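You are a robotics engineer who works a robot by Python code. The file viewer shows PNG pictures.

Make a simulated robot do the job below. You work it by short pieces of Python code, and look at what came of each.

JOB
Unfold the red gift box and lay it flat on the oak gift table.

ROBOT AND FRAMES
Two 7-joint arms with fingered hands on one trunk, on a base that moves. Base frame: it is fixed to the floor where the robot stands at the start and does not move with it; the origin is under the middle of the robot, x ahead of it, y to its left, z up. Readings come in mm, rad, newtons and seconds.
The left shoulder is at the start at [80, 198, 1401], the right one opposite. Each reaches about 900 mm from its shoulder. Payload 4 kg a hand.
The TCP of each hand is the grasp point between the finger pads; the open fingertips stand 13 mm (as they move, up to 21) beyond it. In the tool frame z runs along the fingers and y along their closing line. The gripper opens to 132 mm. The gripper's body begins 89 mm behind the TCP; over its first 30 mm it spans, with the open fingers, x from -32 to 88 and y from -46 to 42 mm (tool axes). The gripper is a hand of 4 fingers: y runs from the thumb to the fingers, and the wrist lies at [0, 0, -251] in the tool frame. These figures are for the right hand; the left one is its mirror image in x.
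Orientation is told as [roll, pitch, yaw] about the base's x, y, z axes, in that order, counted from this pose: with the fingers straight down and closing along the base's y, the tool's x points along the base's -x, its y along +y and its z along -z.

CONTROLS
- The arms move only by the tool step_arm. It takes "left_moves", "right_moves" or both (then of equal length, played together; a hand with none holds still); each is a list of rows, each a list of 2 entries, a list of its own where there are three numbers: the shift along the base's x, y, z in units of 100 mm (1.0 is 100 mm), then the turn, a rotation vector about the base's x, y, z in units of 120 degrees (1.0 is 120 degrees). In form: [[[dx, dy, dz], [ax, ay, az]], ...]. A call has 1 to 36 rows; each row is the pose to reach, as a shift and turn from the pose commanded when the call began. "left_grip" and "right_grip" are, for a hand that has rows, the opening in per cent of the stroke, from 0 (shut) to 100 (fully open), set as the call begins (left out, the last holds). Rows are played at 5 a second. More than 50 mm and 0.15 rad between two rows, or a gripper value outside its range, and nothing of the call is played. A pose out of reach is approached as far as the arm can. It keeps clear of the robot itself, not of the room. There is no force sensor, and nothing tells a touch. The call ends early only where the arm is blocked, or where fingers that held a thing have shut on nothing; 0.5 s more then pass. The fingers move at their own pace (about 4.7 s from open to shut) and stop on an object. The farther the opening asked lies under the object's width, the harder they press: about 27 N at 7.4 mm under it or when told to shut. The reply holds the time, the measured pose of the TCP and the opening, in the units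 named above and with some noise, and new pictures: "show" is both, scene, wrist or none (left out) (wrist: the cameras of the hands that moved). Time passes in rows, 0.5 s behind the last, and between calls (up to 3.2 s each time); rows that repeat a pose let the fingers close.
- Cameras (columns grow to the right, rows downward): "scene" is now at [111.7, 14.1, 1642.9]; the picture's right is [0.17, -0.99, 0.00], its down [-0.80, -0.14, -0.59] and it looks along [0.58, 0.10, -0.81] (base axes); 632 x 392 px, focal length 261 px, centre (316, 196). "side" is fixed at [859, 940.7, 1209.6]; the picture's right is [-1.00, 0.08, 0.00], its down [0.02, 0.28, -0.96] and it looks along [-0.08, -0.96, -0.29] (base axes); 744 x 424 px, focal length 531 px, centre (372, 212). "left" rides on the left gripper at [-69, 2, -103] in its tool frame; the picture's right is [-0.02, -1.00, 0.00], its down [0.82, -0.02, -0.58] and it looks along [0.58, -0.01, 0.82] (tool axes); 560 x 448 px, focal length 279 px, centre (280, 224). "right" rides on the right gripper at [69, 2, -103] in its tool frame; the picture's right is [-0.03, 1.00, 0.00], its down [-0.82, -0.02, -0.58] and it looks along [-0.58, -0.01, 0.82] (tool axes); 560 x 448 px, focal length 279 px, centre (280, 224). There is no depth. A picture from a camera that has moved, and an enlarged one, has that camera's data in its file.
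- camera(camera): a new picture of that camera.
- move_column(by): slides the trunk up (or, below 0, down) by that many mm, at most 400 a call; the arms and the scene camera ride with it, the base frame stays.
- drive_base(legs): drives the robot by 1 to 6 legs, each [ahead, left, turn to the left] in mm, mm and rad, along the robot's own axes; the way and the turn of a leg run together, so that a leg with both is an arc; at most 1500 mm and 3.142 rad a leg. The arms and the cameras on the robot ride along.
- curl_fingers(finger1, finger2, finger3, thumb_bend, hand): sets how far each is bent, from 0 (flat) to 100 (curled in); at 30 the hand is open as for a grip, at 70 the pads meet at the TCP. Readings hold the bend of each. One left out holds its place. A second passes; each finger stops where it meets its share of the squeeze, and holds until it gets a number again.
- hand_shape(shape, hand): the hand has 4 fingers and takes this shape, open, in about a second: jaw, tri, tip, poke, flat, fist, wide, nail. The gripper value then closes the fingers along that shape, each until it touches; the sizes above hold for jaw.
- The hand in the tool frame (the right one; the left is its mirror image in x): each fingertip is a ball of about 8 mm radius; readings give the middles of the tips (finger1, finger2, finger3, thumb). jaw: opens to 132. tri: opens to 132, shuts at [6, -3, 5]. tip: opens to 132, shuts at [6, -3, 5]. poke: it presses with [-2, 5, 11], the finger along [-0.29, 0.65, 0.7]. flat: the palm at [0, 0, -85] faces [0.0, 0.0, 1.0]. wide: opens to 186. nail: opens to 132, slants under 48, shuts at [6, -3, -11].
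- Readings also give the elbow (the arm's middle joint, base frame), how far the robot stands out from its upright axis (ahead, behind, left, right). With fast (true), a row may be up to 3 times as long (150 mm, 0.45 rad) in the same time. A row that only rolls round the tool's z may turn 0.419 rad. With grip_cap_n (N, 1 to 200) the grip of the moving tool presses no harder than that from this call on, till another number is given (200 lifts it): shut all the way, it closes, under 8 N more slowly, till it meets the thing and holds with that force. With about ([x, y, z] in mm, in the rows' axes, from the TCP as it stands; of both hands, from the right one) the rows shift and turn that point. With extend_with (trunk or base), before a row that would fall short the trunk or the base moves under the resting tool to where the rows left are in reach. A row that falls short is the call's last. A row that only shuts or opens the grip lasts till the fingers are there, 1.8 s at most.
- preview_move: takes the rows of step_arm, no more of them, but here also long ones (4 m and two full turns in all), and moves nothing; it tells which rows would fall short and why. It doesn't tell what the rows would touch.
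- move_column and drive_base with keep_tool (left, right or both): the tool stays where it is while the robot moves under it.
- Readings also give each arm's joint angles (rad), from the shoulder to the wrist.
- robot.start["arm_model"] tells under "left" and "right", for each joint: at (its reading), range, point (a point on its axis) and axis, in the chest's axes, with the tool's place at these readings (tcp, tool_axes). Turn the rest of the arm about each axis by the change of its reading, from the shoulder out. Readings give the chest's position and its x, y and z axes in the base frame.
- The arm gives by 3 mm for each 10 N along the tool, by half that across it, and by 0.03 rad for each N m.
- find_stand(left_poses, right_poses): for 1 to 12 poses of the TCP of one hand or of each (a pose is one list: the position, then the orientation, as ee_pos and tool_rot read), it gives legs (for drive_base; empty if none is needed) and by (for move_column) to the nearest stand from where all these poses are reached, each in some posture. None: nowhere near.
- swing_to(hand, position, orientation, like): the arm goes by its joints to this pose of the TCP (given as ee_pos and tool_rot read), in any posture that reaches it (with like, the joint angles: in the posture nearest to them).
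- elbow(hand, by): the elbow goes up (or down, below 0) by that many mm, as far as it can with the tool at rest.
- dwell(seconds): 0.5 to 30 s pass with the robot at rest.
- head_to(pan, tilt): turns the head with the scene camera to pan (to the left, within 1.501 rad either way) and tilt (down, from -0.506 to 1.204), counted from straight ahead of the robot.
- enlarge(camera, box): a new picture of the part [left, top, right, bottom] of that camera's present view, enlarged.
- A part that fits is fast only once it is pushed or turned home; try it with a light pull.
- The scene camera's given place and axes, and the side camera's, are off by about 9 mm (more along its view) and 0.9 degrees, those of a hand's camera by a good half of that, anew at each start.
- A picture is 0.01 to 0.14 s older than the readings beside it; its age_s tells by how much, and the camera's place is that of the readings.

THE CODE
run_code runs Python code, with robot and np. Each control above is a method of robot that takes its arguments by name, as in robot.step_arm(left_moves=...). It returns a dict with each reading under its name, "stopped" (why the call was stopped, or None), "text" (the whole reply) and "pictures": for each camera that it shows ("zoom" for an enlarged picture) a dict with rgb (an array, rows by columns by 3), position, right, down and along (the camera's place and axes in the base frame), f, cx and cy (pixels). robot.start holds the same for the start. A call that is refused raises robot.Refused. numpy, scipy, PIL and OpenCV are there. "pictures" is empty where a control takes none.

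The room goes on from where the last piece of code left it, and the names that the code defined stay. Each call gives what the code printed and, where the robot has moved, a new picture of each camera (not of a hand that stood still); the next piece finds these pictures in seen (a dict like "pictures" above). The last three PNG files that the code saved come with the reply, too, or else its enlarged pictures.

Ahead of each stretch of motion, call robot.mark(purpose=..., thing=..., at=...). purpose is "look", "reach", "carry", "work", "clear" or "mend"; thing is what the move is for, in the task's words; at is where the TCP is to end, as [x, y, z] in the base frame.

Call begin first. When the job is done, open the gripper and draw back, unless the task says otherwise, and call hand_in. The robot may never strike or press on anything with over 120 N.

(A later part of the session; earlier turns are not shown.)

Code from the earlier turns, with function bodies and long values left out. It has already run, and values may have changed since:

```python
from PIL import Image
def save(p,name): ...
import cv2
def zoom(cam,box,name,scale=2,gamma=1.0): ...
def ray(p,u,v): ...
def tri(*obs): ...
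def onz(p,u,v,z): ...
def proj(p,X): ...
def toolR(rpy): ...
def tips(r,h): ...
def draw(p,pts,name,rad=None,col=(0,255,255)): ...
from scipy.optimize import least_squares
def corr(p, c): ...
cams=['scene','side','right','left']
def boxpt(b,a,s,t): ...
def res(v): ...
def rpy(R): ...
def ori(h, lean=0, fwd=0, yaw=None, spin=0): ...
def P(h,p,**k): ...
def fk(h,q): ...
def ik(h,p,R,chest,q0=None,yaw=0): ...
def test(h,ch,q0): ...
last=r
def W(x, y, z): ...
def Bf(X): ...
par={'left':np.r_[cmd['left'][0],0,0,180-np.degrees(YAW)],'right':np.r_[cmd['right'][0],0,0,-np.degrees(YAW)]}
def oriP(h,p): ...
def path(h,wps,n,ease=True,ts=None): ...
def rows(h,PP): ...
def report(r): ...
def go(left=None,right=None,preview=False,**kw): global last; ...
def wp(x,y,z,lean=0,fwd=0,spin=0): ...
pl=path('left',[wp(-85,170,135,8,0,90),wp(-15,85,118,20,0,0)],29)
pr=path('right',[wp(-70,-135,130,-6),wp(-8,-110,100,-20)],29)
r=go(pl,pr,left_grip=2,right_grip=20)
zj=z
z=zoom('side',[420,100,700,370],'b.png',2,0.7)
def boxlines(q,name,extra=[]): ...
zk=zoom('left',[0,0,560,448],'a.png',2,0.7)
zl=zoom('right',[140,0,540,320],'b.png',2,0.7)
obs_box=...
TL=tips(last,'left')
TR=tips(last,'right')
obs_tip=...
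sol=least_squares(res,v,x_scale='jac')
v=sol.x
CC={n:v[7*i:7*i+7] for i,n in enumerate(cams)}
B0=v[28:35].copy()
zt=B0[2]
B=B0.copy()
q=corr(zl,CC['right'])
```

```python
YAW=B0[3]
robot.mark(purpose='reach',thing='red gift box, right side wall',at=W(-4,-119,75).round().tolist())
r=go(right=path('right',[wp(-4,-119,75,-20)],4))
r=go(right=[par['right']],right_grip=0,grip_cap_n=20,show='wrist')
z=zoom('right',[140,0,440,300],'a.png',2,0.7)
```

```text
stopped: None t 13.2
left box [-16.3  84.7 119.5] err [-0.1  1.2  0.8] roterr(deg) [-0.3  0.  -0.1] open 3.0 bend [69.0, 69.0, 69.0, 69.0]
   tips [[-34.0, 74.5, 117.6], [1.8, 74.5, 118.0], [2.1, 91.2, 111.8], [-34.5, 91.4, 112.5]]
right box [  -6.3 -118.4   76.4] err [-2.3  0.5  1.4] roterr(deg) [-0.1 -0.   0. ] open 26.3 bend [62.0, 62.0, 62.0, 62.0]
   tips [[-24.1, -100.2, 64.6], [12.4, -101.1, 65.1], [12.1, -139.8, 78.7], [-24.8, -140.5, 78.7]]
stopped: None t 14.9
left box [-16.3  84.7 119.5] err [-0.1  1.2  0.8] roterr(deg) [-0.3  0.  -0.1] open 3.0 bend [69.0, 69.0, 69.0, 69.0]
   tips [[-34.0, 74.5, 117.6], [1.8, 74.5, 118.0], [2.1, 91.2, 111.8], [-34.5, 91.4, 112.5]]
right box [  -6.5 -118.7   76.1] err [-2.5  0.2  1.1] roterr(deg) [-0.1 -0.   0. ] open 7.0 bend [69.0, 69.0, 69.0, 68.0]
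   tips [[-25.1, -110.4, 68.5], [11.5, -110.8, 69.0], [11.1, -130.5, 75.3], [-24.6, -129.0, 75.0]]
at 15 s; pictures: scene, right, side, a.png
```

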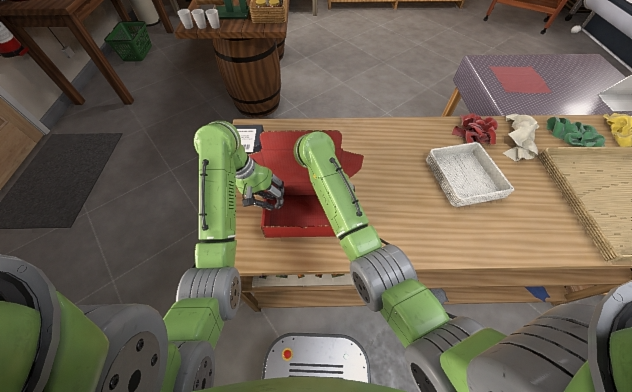

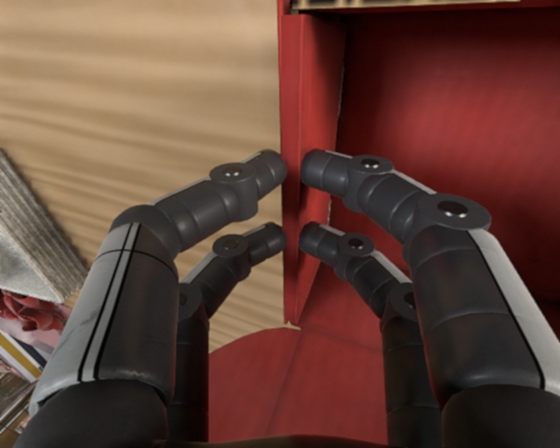

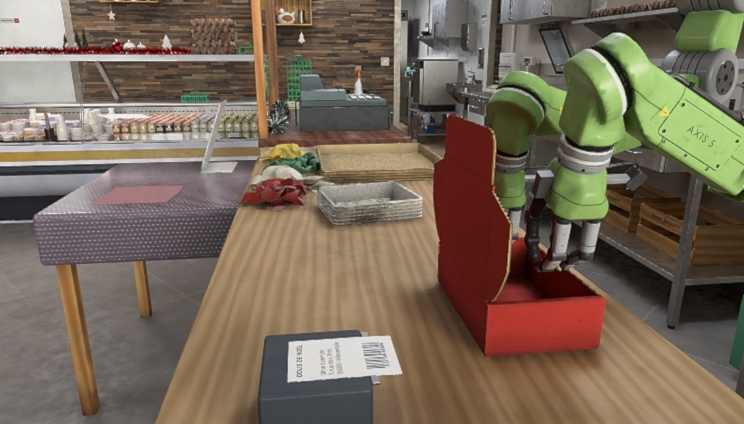

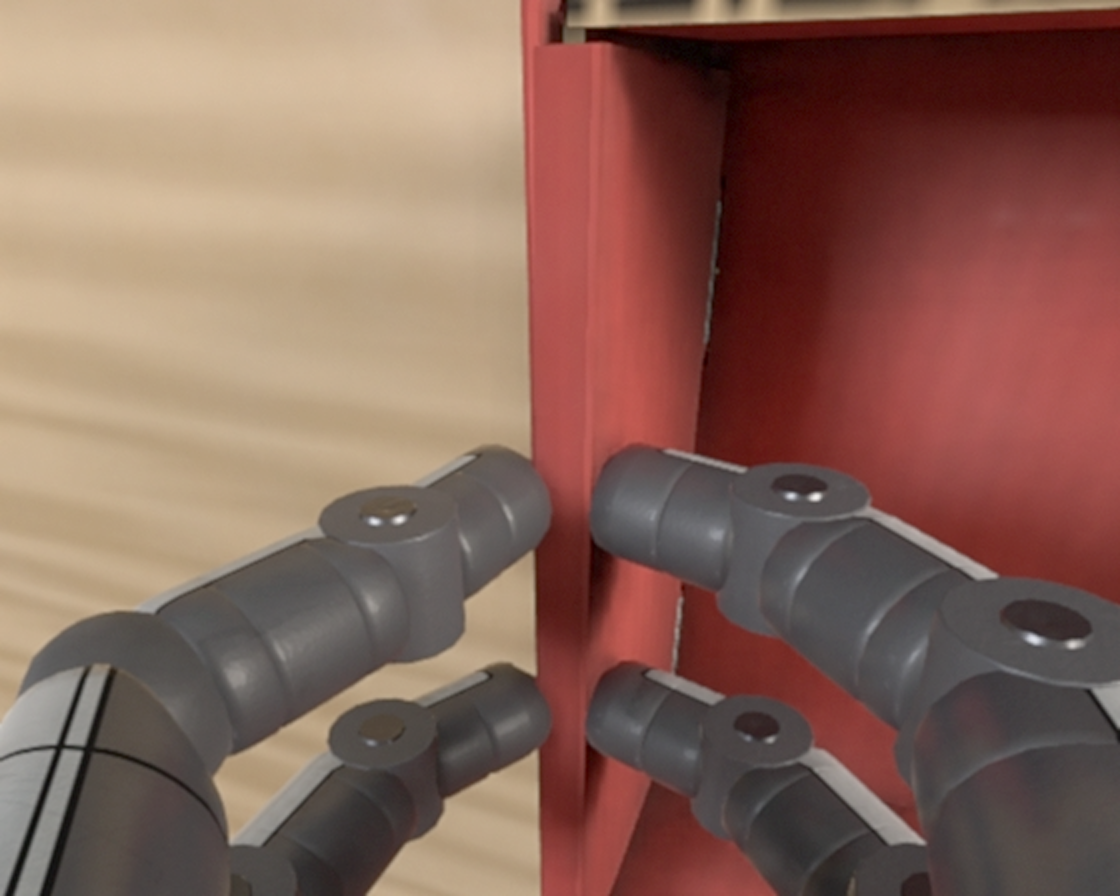

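```python
B[:2]=W(0,-45,0)[:2]
robot.mark(purpose='carry',thing='red gift box',at=W(-4,-119,75).round().tolist())
pr=path('right',[wp(-4,-119,74.5,-20)],7); pr=np.vstack([pr,[pr[-1]]*7])
pl=path('left',[wp(-10,40,98,20),wp(-8,26,55,20),wp(-8,25,22,20),wp(-8,25,15,20)],14,ts=[0.4,0.62,0.85,1])
r=go(pl,pr)
z=zoom('right',[140,0,440,300],'a.png',2,0.7)
z=zoom('left',[0,0,560,448],'b.png',2,0.7); boxlines(corr(z,CC['left']),'b.png')
```

```text
stopped: None t 18.4
left box [-8.7 26.3 17.3] err [-0.8  1.3  2.3] roterr(deg) [-0.2  0.  -0.2] open 2.1 bend [69.0, 69.0, 69.0, 69.0]
   tips [[-26.4, 16.1, 15.4], [9.4, 16.1, 15.8], [9.7, 32.8, 9.6], [-27.6, 32.1, 10.3]]
right box [  -6.4 -118.    76.1] err [-2.4  0.9  1.6] roterr(deg) [0.  0.  0.1] open 7.1 bend [69.0, 69.0, 69.0, 68.0]
   tips [[-25.0, -109.7, 68.5], [11.6, -110.0, 69.0], [11.2, -129.7, 75.3], [-24.5, -128.3, 75.0]]
at 18 s; pictures: scene, right, left, side, a.png, b.png
```

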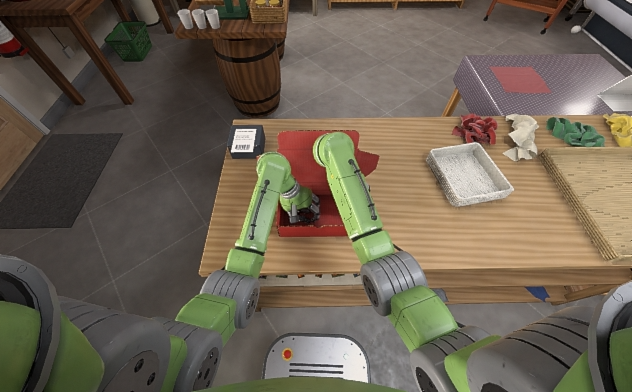

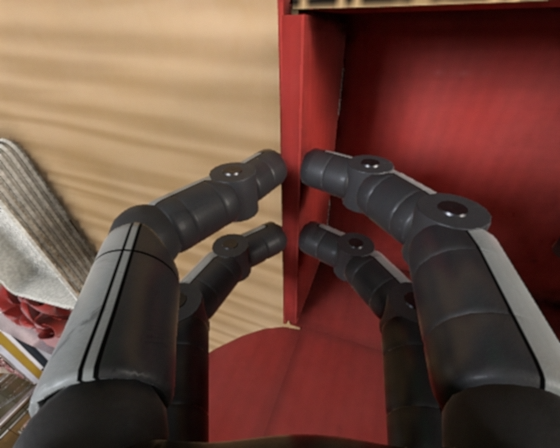

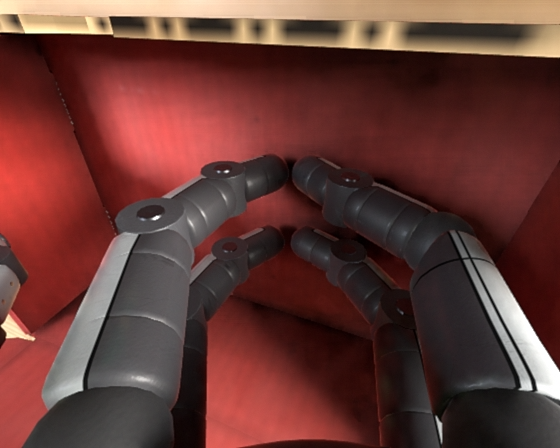

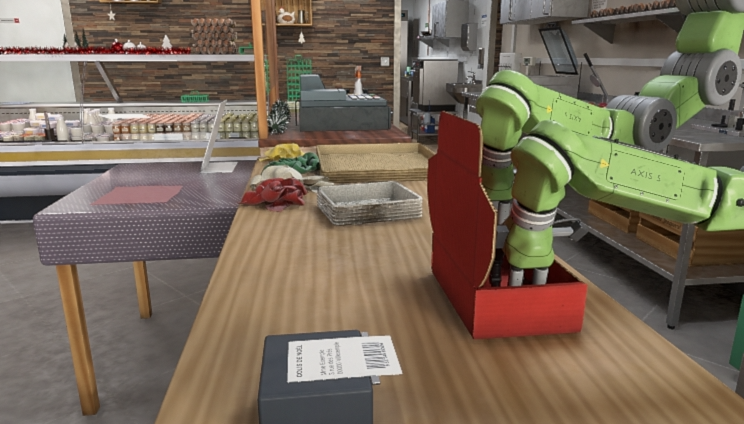

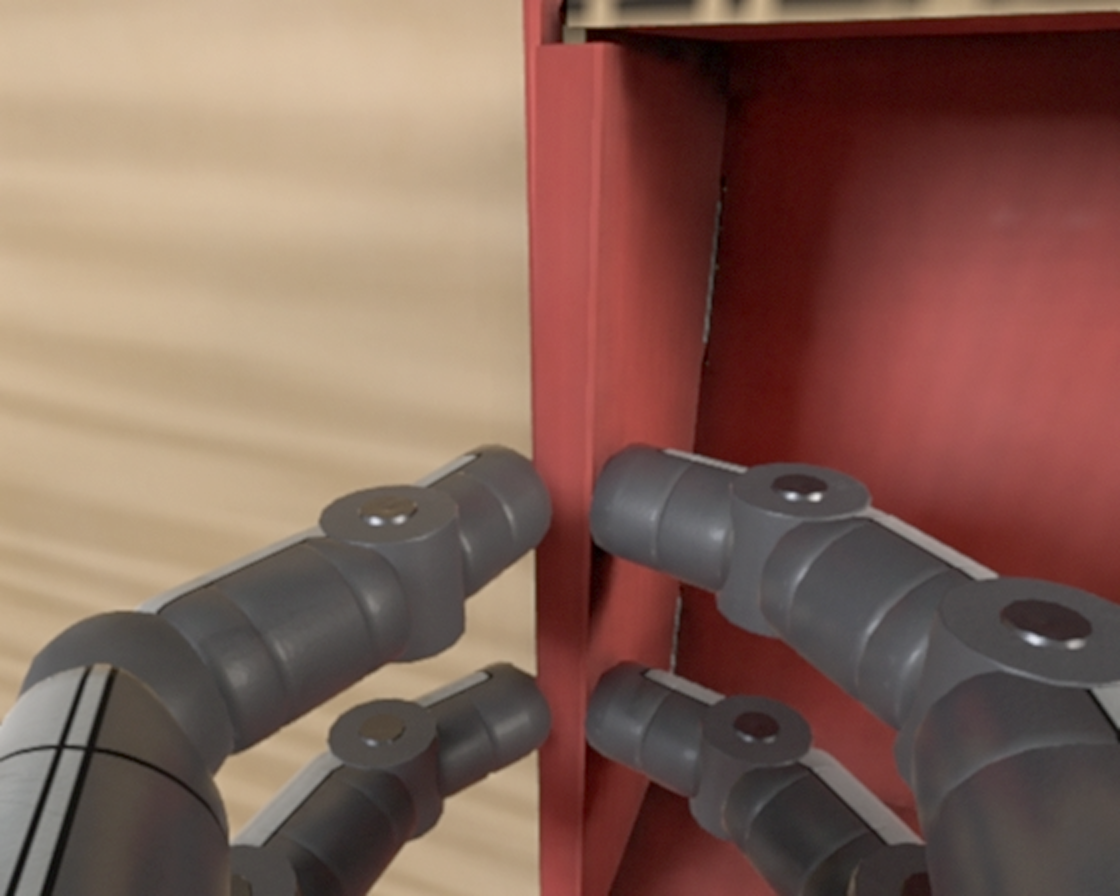

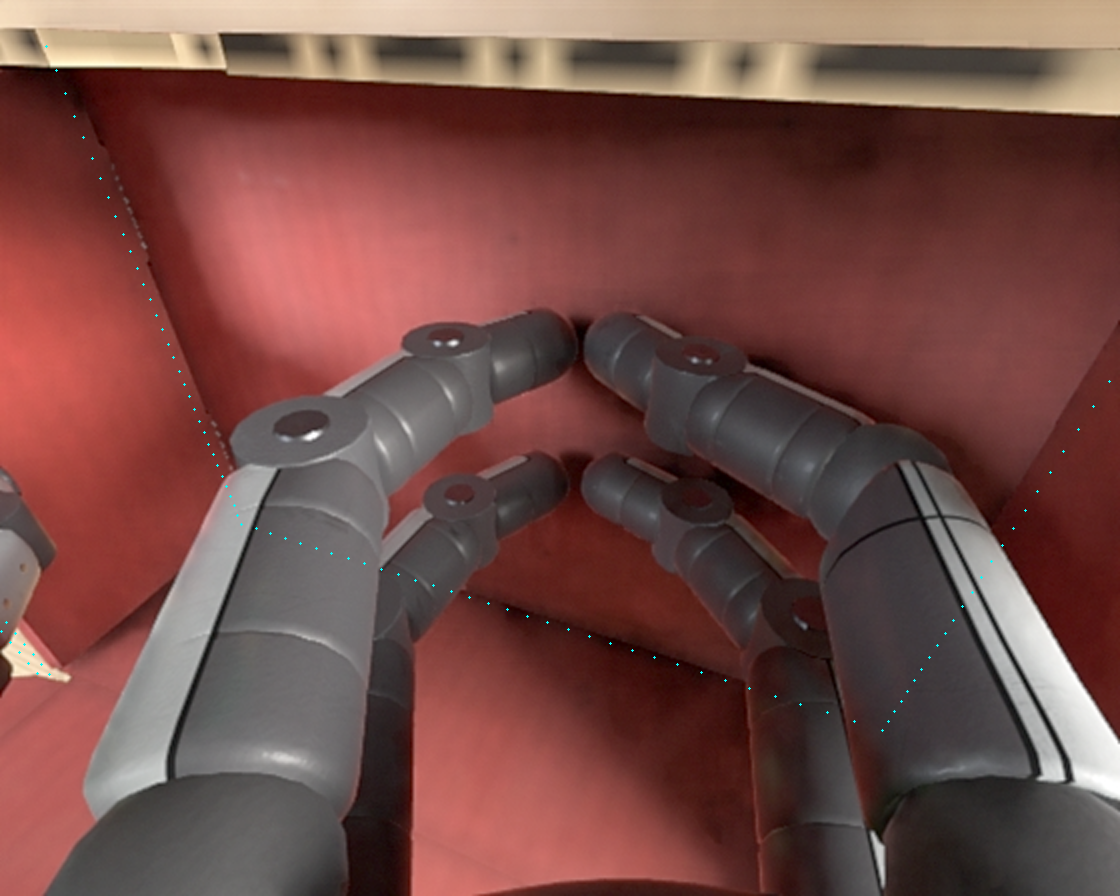

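```python
def tipwp(h,x,y,z,lean=0,fwd=0,spin=0,off=(0,0,5)):
    w=wp(x,y,z,lean,fwd,spin); w[:3]-=oriP(h,w)@np.array(off,float); return w
m=Bf(par['right'][:3]+oriP('right',par['right'])@[0,0,5]); print(m)
pr=np.array([tipwp('right',m[0],m[1]-1.0*u,m[2]+2.0*u,-20+38*u) for u in np.arange(1,13)/12])
pl=path('left',[wp(-8,25,14,20)],12)
robot.mark(purpose='work',thing='red gift box, right inner wall',at=pr[-1,:3].round().tolist())
r=go(pl,pr)
z=zoom('right',[140,0,440,300],'a.png',2,0.7)
z=zoom('left',[0,0,280,380],'b.png',2,0.6)
```

```text
[  -4.  -120.7   69.8]
stopped: None t 21.3
left box [-8.9 24.6 18.1] err [-0.9 -0.4  4.1] roterr(deg) [-0.2  0.  -0.2] open 3.0 bend [69.0, 69.0, 69.0, 69.0]
   tips [[-26.6, 14.4, 16.2], [9.2, 14.4, 16.6], [9.5, 31.1, 10.4], [-27.4, 31.1, 11.0]]
right box [  -3.9 -123.    77.8] err [0.1 0.3 1.3] roterr(deg) [-0.2 -0.1  0.2] open 7.4 bend [68.0, 68.0, 71.0, 68.0]
   tips [[-21.6, -109.6, 75.3], [13.8, -109.9, 77.3], [14.3, -129.3, 72.5], [-21.7, -128.7, 73.3]]
at 21 s; pictures: scene, right, side, a.png, b.png
```

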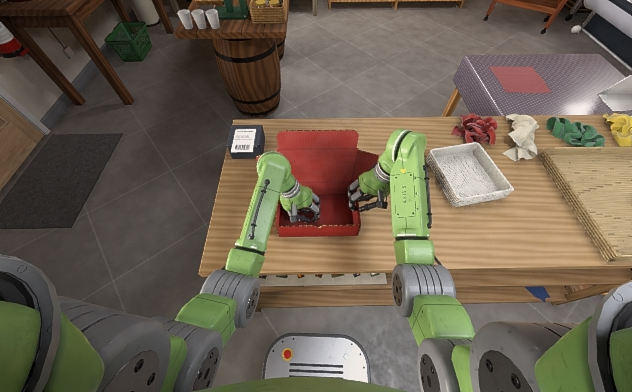

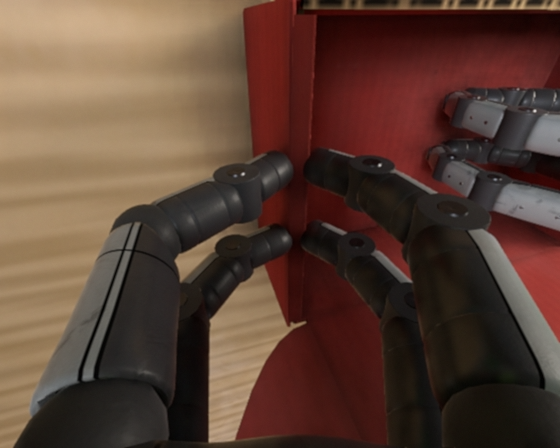

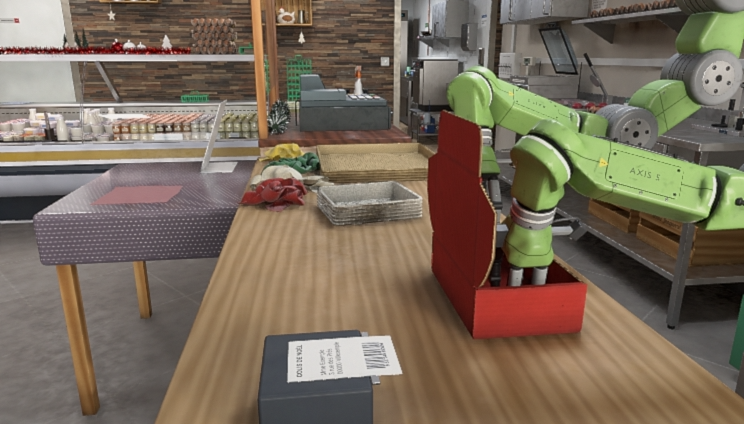

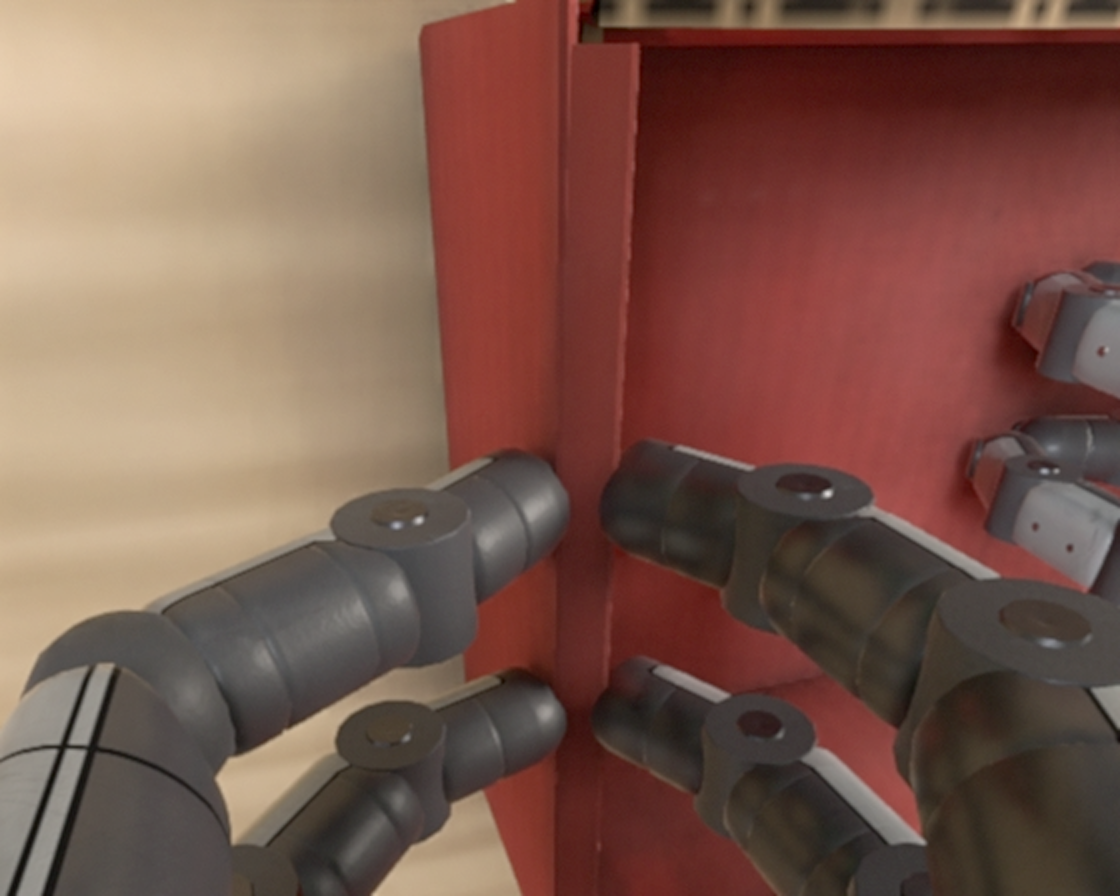

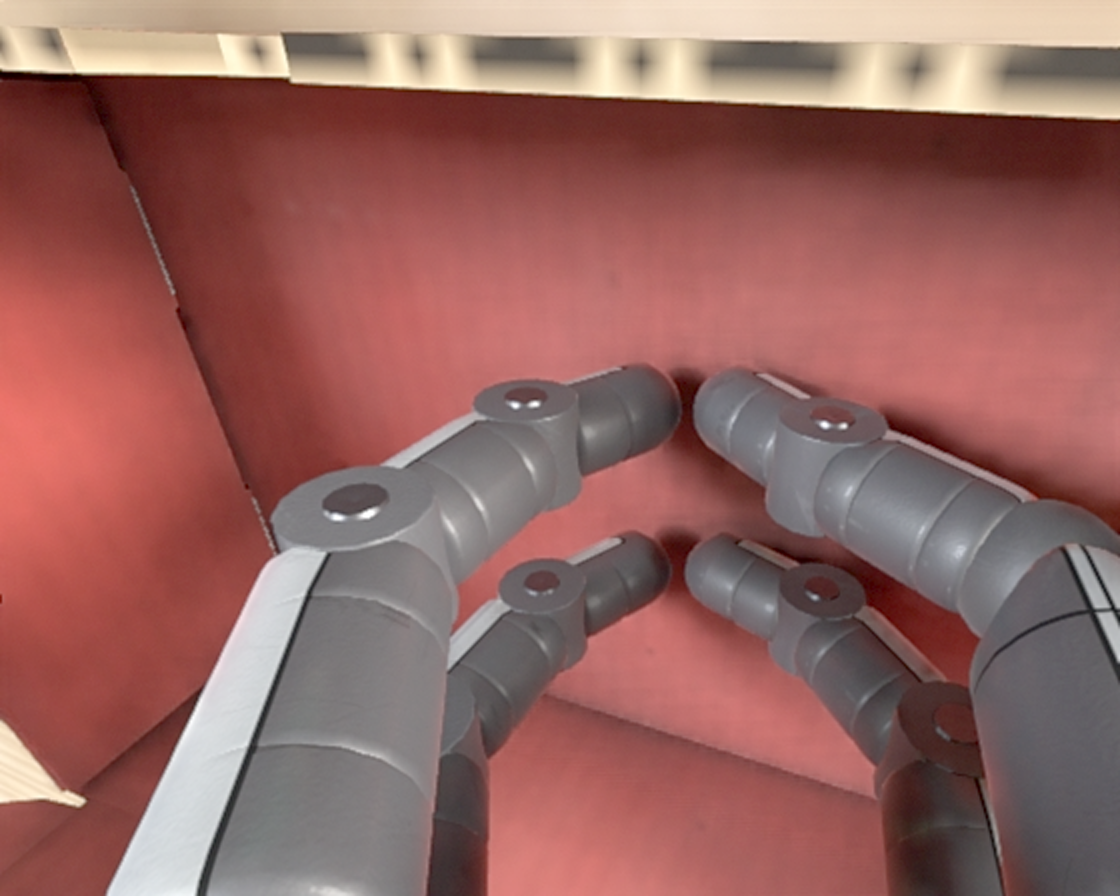

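```python
zm=zoom('left',[20,50,130,240],'a.png',2,0.5)
zn=zoom('left',[0,270,100,360],'b.png',2,0.6)
zo=zoom('scene',[335,165,385,245],'c.png',2,0.6)
print(last['right_fingertips'])
q=corr(zn,CC['left'])
print([proj(q,W(*p)).round() for p in [(76,-116,74.2),(80,-124.5,74.2),(78,-108,74.2)]])
```

```text
[[17.6, 12.1, 6.5], [-17.8, 12.2, 4.5], [-18.2, -7.7, 3.2], [17.8, -6.7, 2.6]]
[array([300., 618.]), array([236., 613.]), array([409., 681.])]
at 21 s; pictures: a.png, b.png, c.png
```

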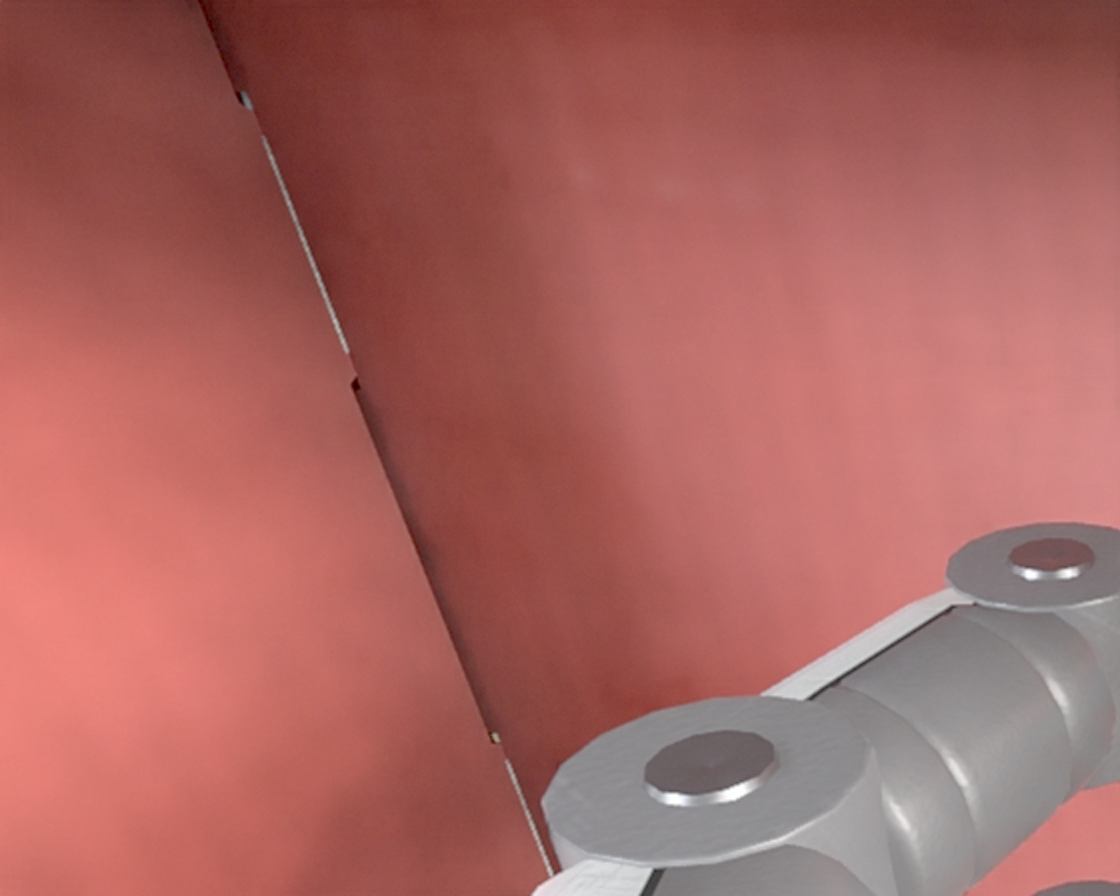

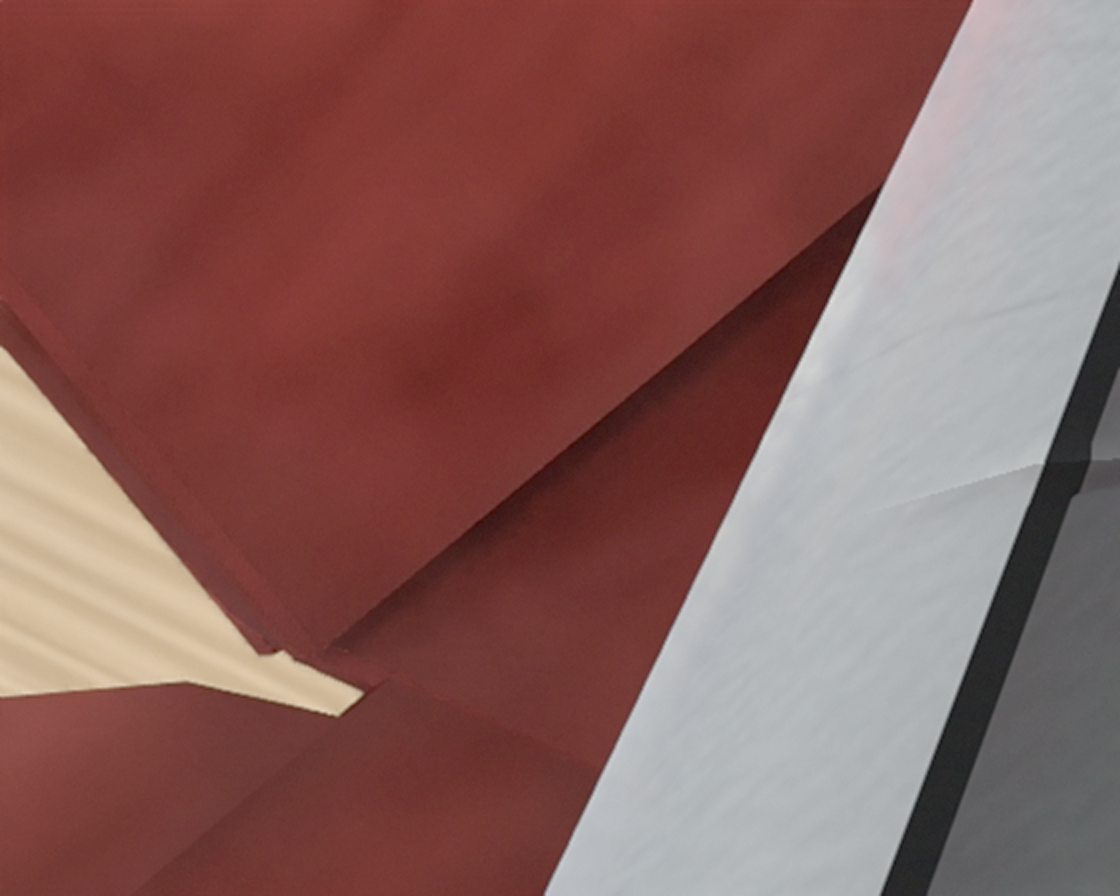

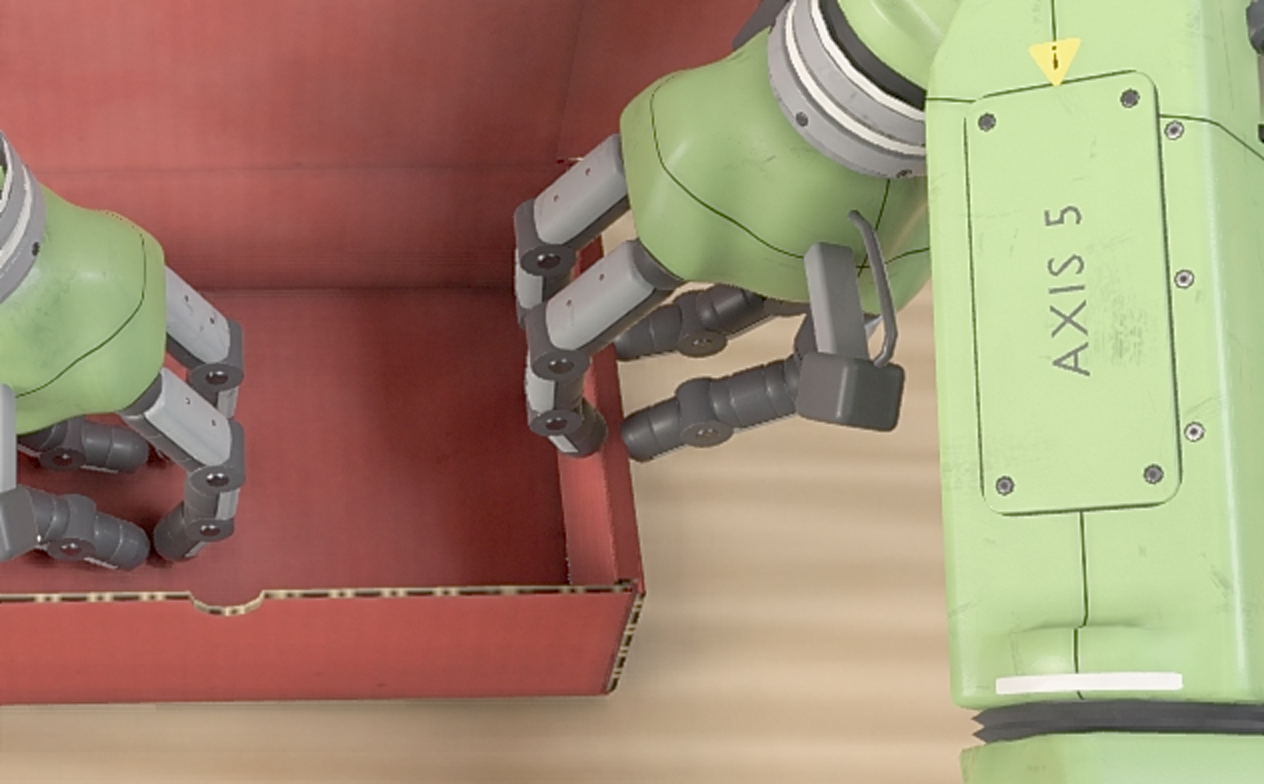

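```python
robot.mark(purpose='work',thing='red gift box, hold the floor down',at=W(-8,-40,17).round().tolist())
pl=path('left',[wp(-8,18,24,20),wp(-8,-33,24,20),wp(-8,-40,17,20),wp(-8,-41,10,20)],9,ts=[.22,.55,.78,1])
r=go(pl,None)
print(r['right_fingertips'])
p0=par['right'].copy()
robot.mark(purpose='work',thing='red gift box, right inner wall',at=(p0[:3]+[0,0,7]).round().tolist())
r=go(None,path('right',[p0+[0,0,7,0,0,0]],6),grip_cap_n=27,right_grip=0)
print(r['right_fingertips'])
z=zoom('right',[140,0,440,300],'a.png',2,0.7)
z=zoom('left',[0,0,560,448],'b.png',2,0.6)
```

```text
stopped: None t 23.5
left box [ -9.2 -40.3  16.1] err [-1.3  0.6  6.1] roterr(deg) [-0.1  0.3 -0.2] open 3.0 bend [69.0, 69.0, 70.0, 71.0]
   tips [[-27.0, -50.6, 14.2], [8.8, -50.5, 14.5], [8.6, -34.4, 9.5], [-28.6, -34.6, 10.1]]
right box [  -6.  -123.1   80.1] err [-2.   0.1  3.6] roterr(deg) [ 0.2 -0.2  0.1] open 5.7 bend [71.0, 71.0, 70.0, 69.0]
   tips [[-23.9, -115.2, 79.1], [11.9, -115.1, 78.7], [11.9, -130.4, 73.6], [-23.9, -130.1, 73.1]]
[[17.8, 7.2, 3.4], [-18.0, 7.1, 3.9], [-17.9, -9.0, 4.0], [17.9, -8.8, 4.4]]
stopped: None t 26.0
left box [ -9.1 -41.4  17.3] err [-1.1 -0.5  7.3] roterr(deg) [-0.1  0.2 -0.2] open 3.4 bend [69.0, 69.0, 69.0, 69.0]
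   tips [[-26.8, -51.7, 15.4], [9.0, -51.6, 15.7], [8.9, -34.0, 9.9], [-27.9, -34.3, 9.1]]
right box [  -5.5 -123.2   86.2] err [-1.5 -0.   2.7] roterr(deg) [-0.1  0.1  0.1] open 0.2 bend [71.0, 71.0, 69.0, 70.0]
   tips [[-23.5, -116.9, 82.7], [13.0, -115.3, 83.4], [12.8, -130.4, 78.9], [-23.2, -129.2, 78.0]]
[[17.9, 4.9, 5.3], [-18.6, 6.6, 5.1], [-18.3, -9.1, 4.7], [17.7, -8.2, 6.0]]
at 26 s; pictures: scene, right, left, side, a.png, b.png
```

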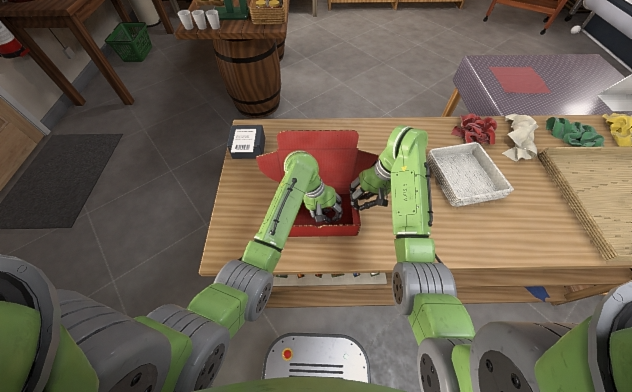

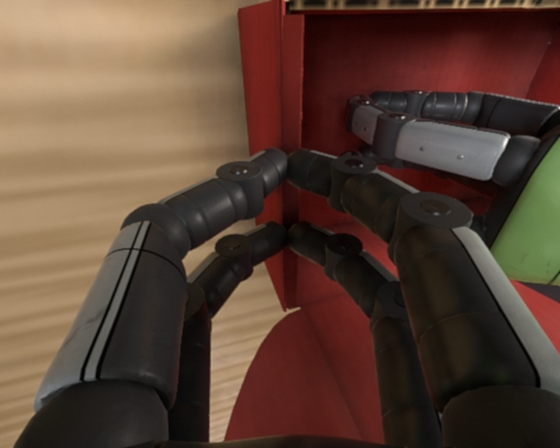

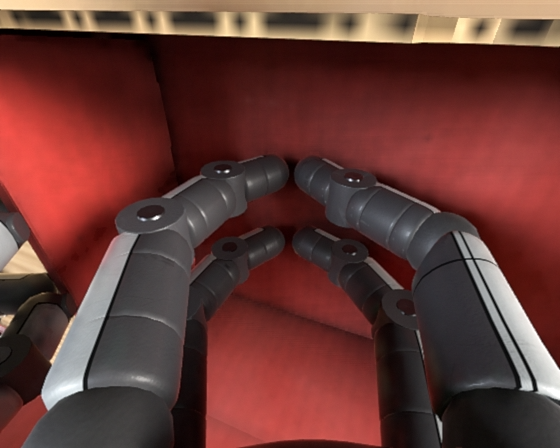

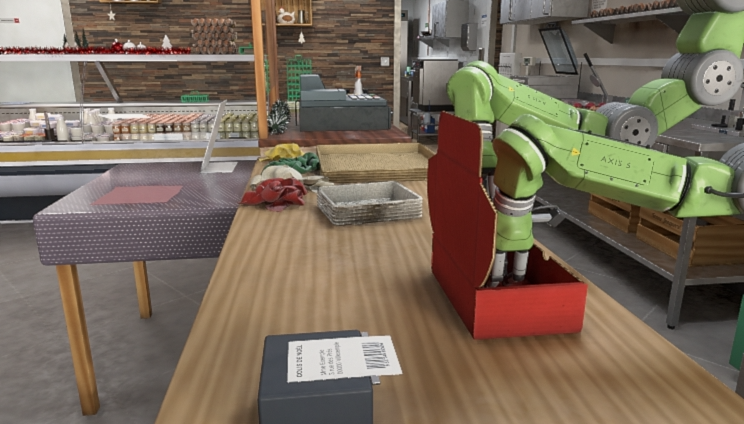

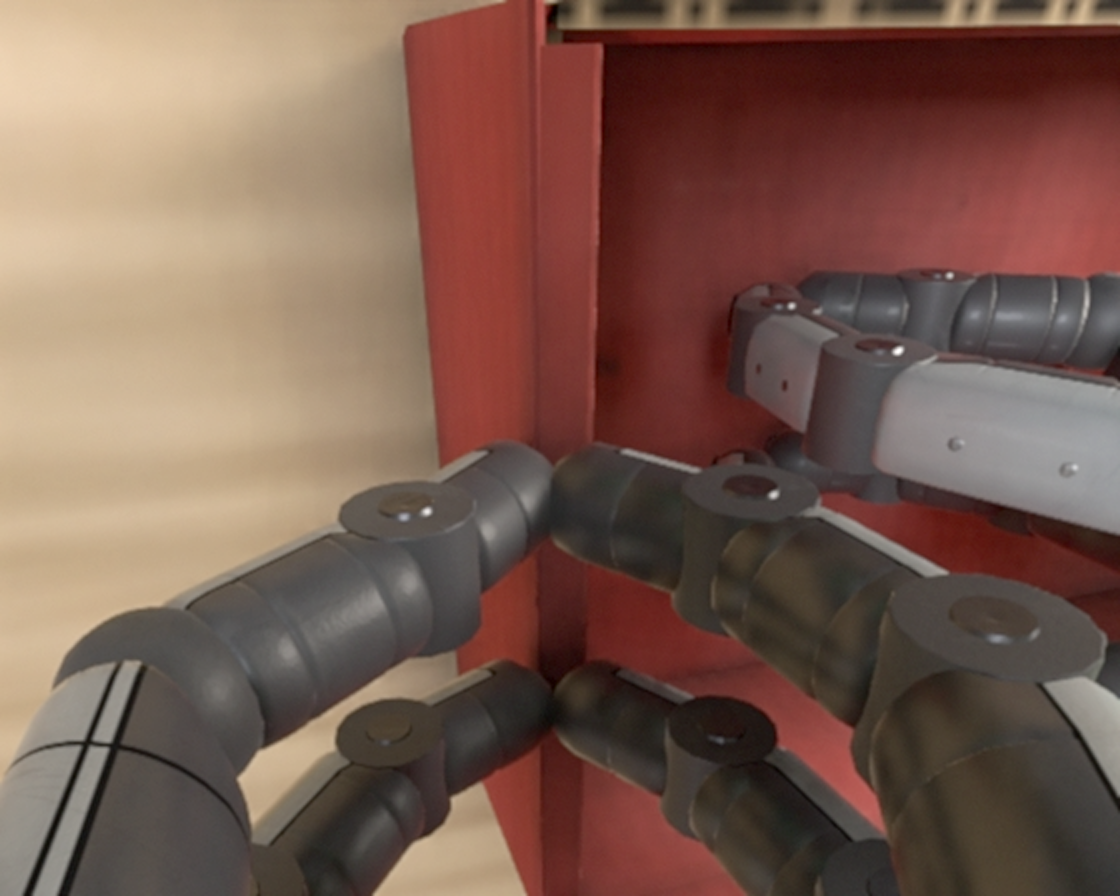

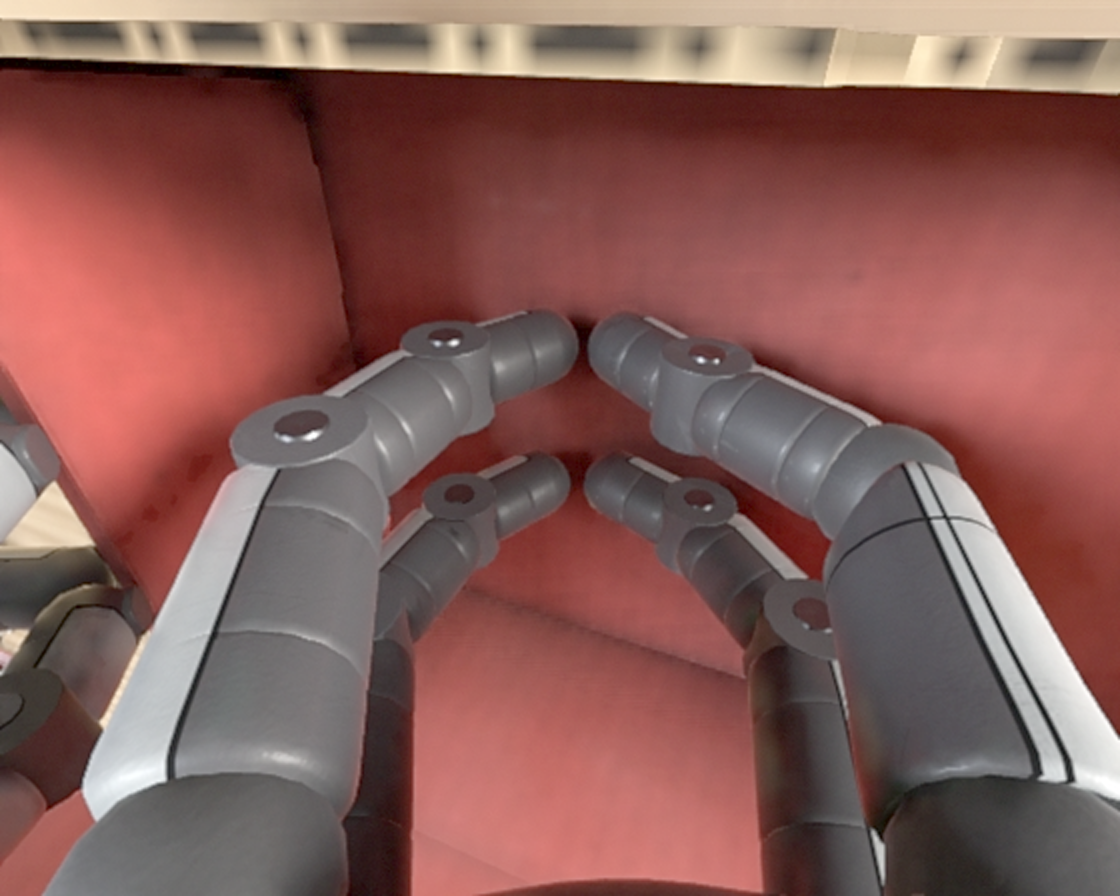

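```python
zm2=zoom('left',[115,30,215,190],'a.png',2,0.45)
zn2=zoom('right',[255,0,335,64],'b.png',2,0.5)
zo2=zoom('side',[455,262,595,345],'c.png',2,0.7)
```

```text
at 26 s; pictures: a.png, b.png, c.png
```

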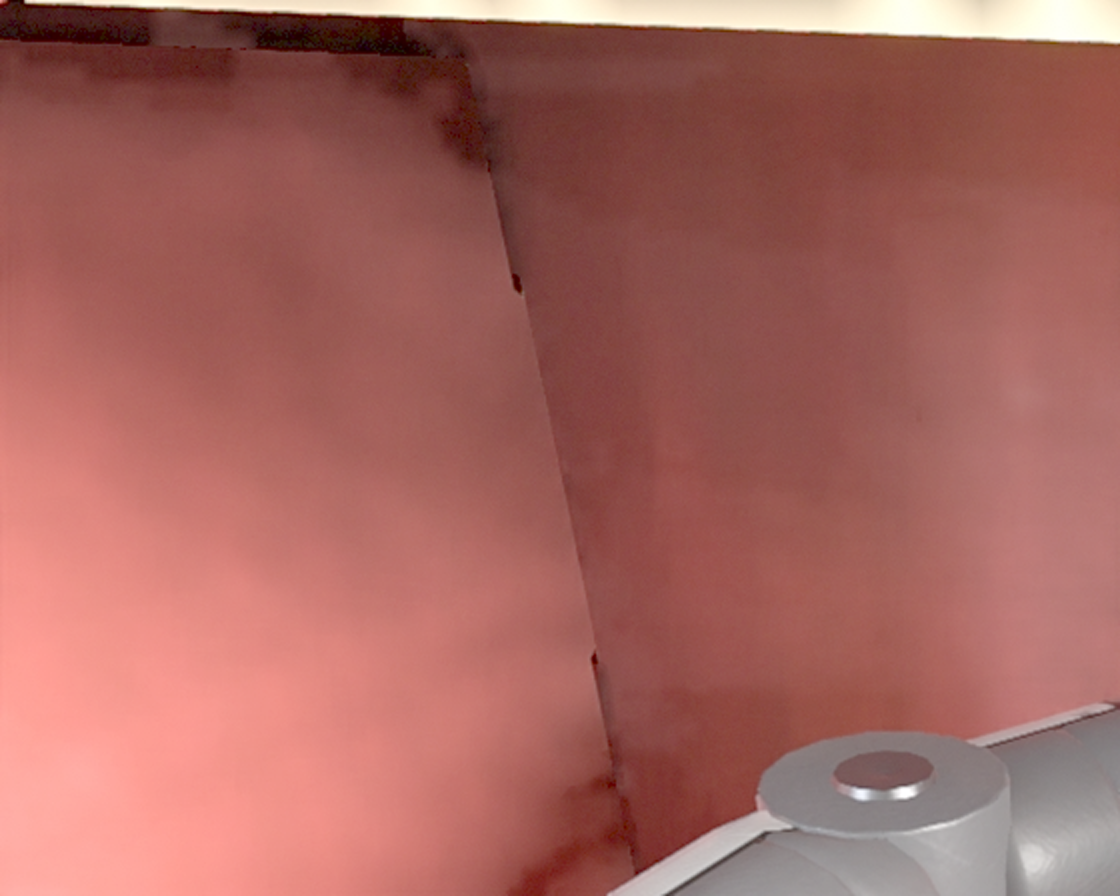

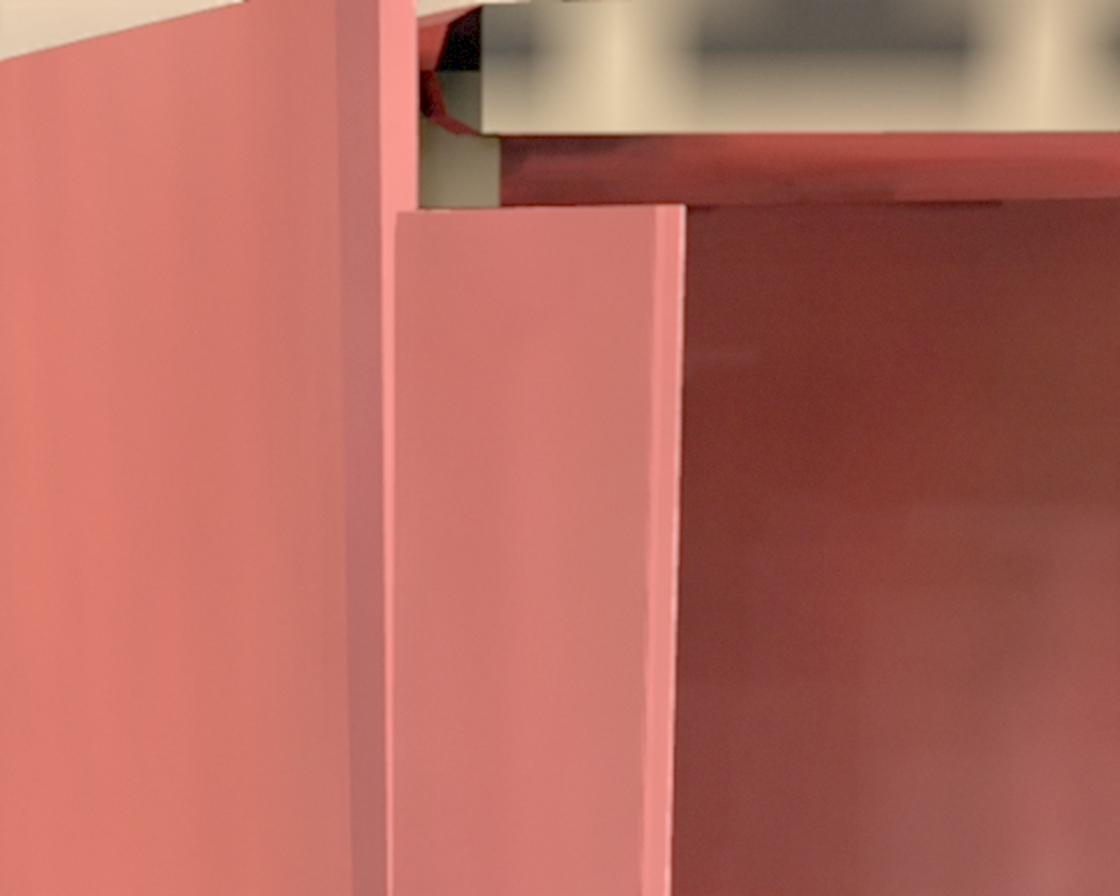

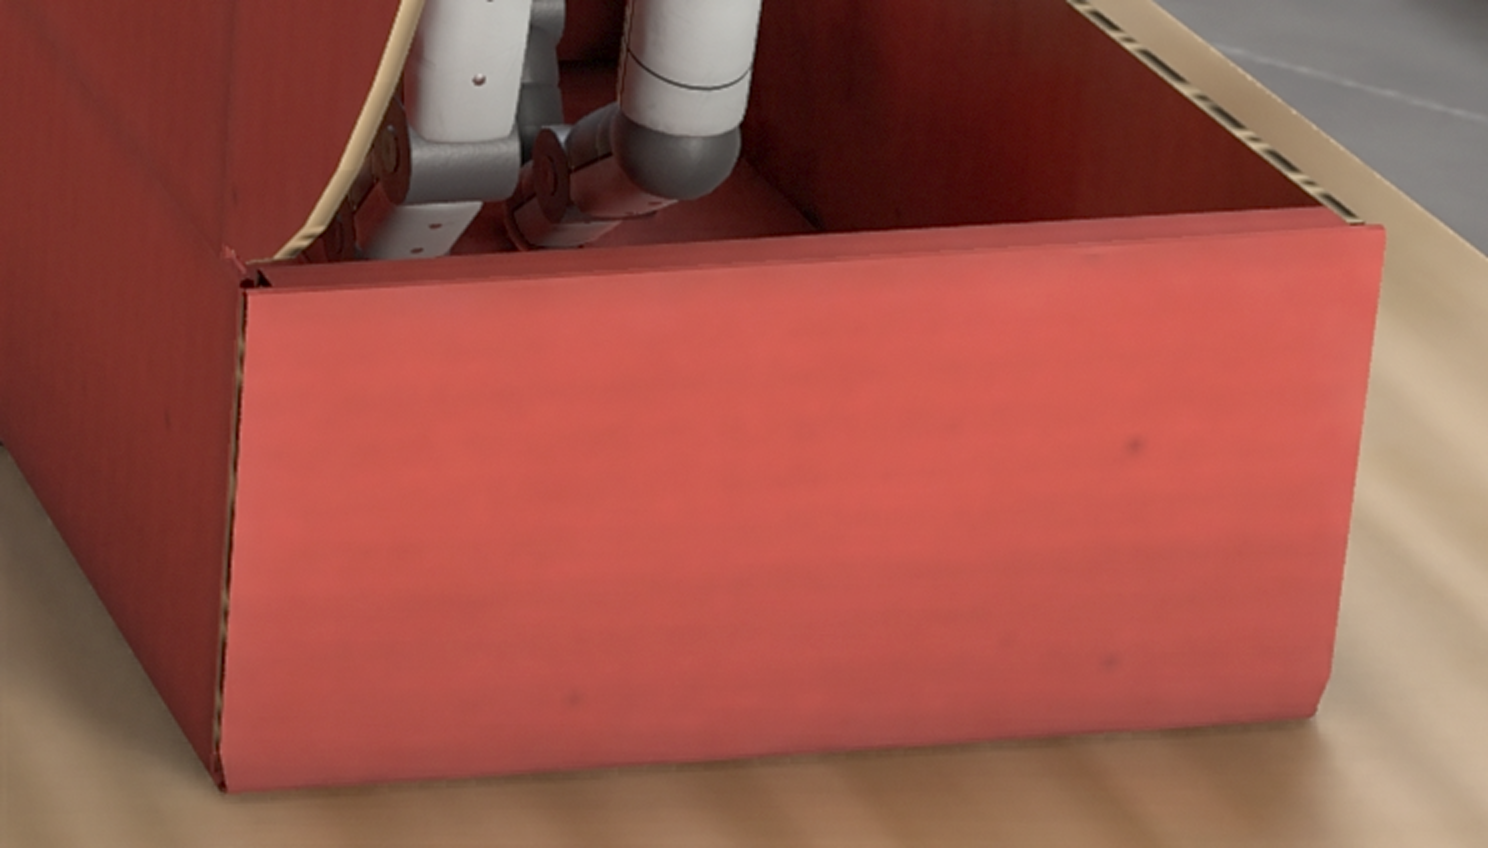

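```python
q=corr(zn2,CC['right']); a=Bf(onz(q,685,205,zt+74.2)); print('spine inner front corner',a, Bf(onz(q,340,205,zt+73.5)))
B[:2]=W(a[0]+76,a[1]+115.6,0)[:2]; print(B)
robot.mark(purpose='mend',thing='red gift box, right side wall',at=W(-3,-120.5,65).round().tolist())
lb=Bf(par['left'][:3])
pl=path('left',[wp(lb[0],lb[1]+1,22,20),wp(-5,-29,22,20),wp(-5,-29,17,20),wp(-5,-30,9,20)],10,ts=[.25,.5,.7,1])
pr=path('right',[wp(-3,-122,86,8),wp(-3,-120.5,64,6)],10,ts=[.55,1])
r=go(pl,pr,right_grip=14)
r=go(right=[par['right']],right_grip=0,grip_cap_n=200,show='wrist'); print(r['right_fingertips'])
z=zoom('right',[140,0,440,300],'a.png',2,0.7)
z=zoom('left',[100,30,200,190],'b.png',2,0.45)
```

```text
spine inner front corner [ -76.9 -114.8   74.2] [ -77.  -123.4   73.5]
[582.9 153.5 822.1   0.  160.4 248.9  74.2]
stopped: None t 29.2
left box [ -4.3 -28.8  17.5] err [0.6 1.3 8.5] roterr(deg) [-0.1 -0.  -0.2] open 2.5 bend [69.0, 69.0, 70.0, 71.0]
   tips [[-22.1, -39.0, 15.5], [13.7, -39.0, 16.0], [13.7, -22.2, 10.1], [-23.2, -22.3, 10.4]]
right box [  -4.5 -119.2   63. ] err [-1.6  1.3 -1. ] roterr(deg) [ 0.1  0.  -0.2] open 19.2 bend [64.0, 64.0, 64.0, 64.0]
   tips [[-23.0, -101.7, 59.6], [13.4, -101.4, 59.5], [13.6, -135.8, 56.6], [-22.7, -135.6, 56.2]]
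stopped: None t 30.7
left box [ -6.4 -30.7  17.6] err [-1.4 -0.7  8.6] roterr(deg) [-0.1  0.1 -0.2] open 1.6 bend [69.0, 69.0, 69.0, 70.0]
   tips [[-24.2, -40.9, 15.7], [11.6, -40.9, 16.1], [11.8, -22.7, 9.2], [-24.4, -24.3, 9.8]]
right box [  -5.1 -120.1   62.3] err [-2.1  0.3 -1.7] roterr(deg) [-0.  -0.  -0.2] open 7.3 bend [70.0, 70.0, 69.0, 68.0]
   tips [[-22.9, -110.5, 59.7], [12.8, -110.6, 59.1], [12.8, -129.9, 56.9], [-22.6, -129.6, 56.9]]
[[17.8, 9.3, 3.6], [-17.9, 9.2, 4.2], [-17.9, -10.2, 4.4], [17.5, -10.0, 4.4]]
at 31 s; pictures: scene, right, left, side, a.png, b.png
```

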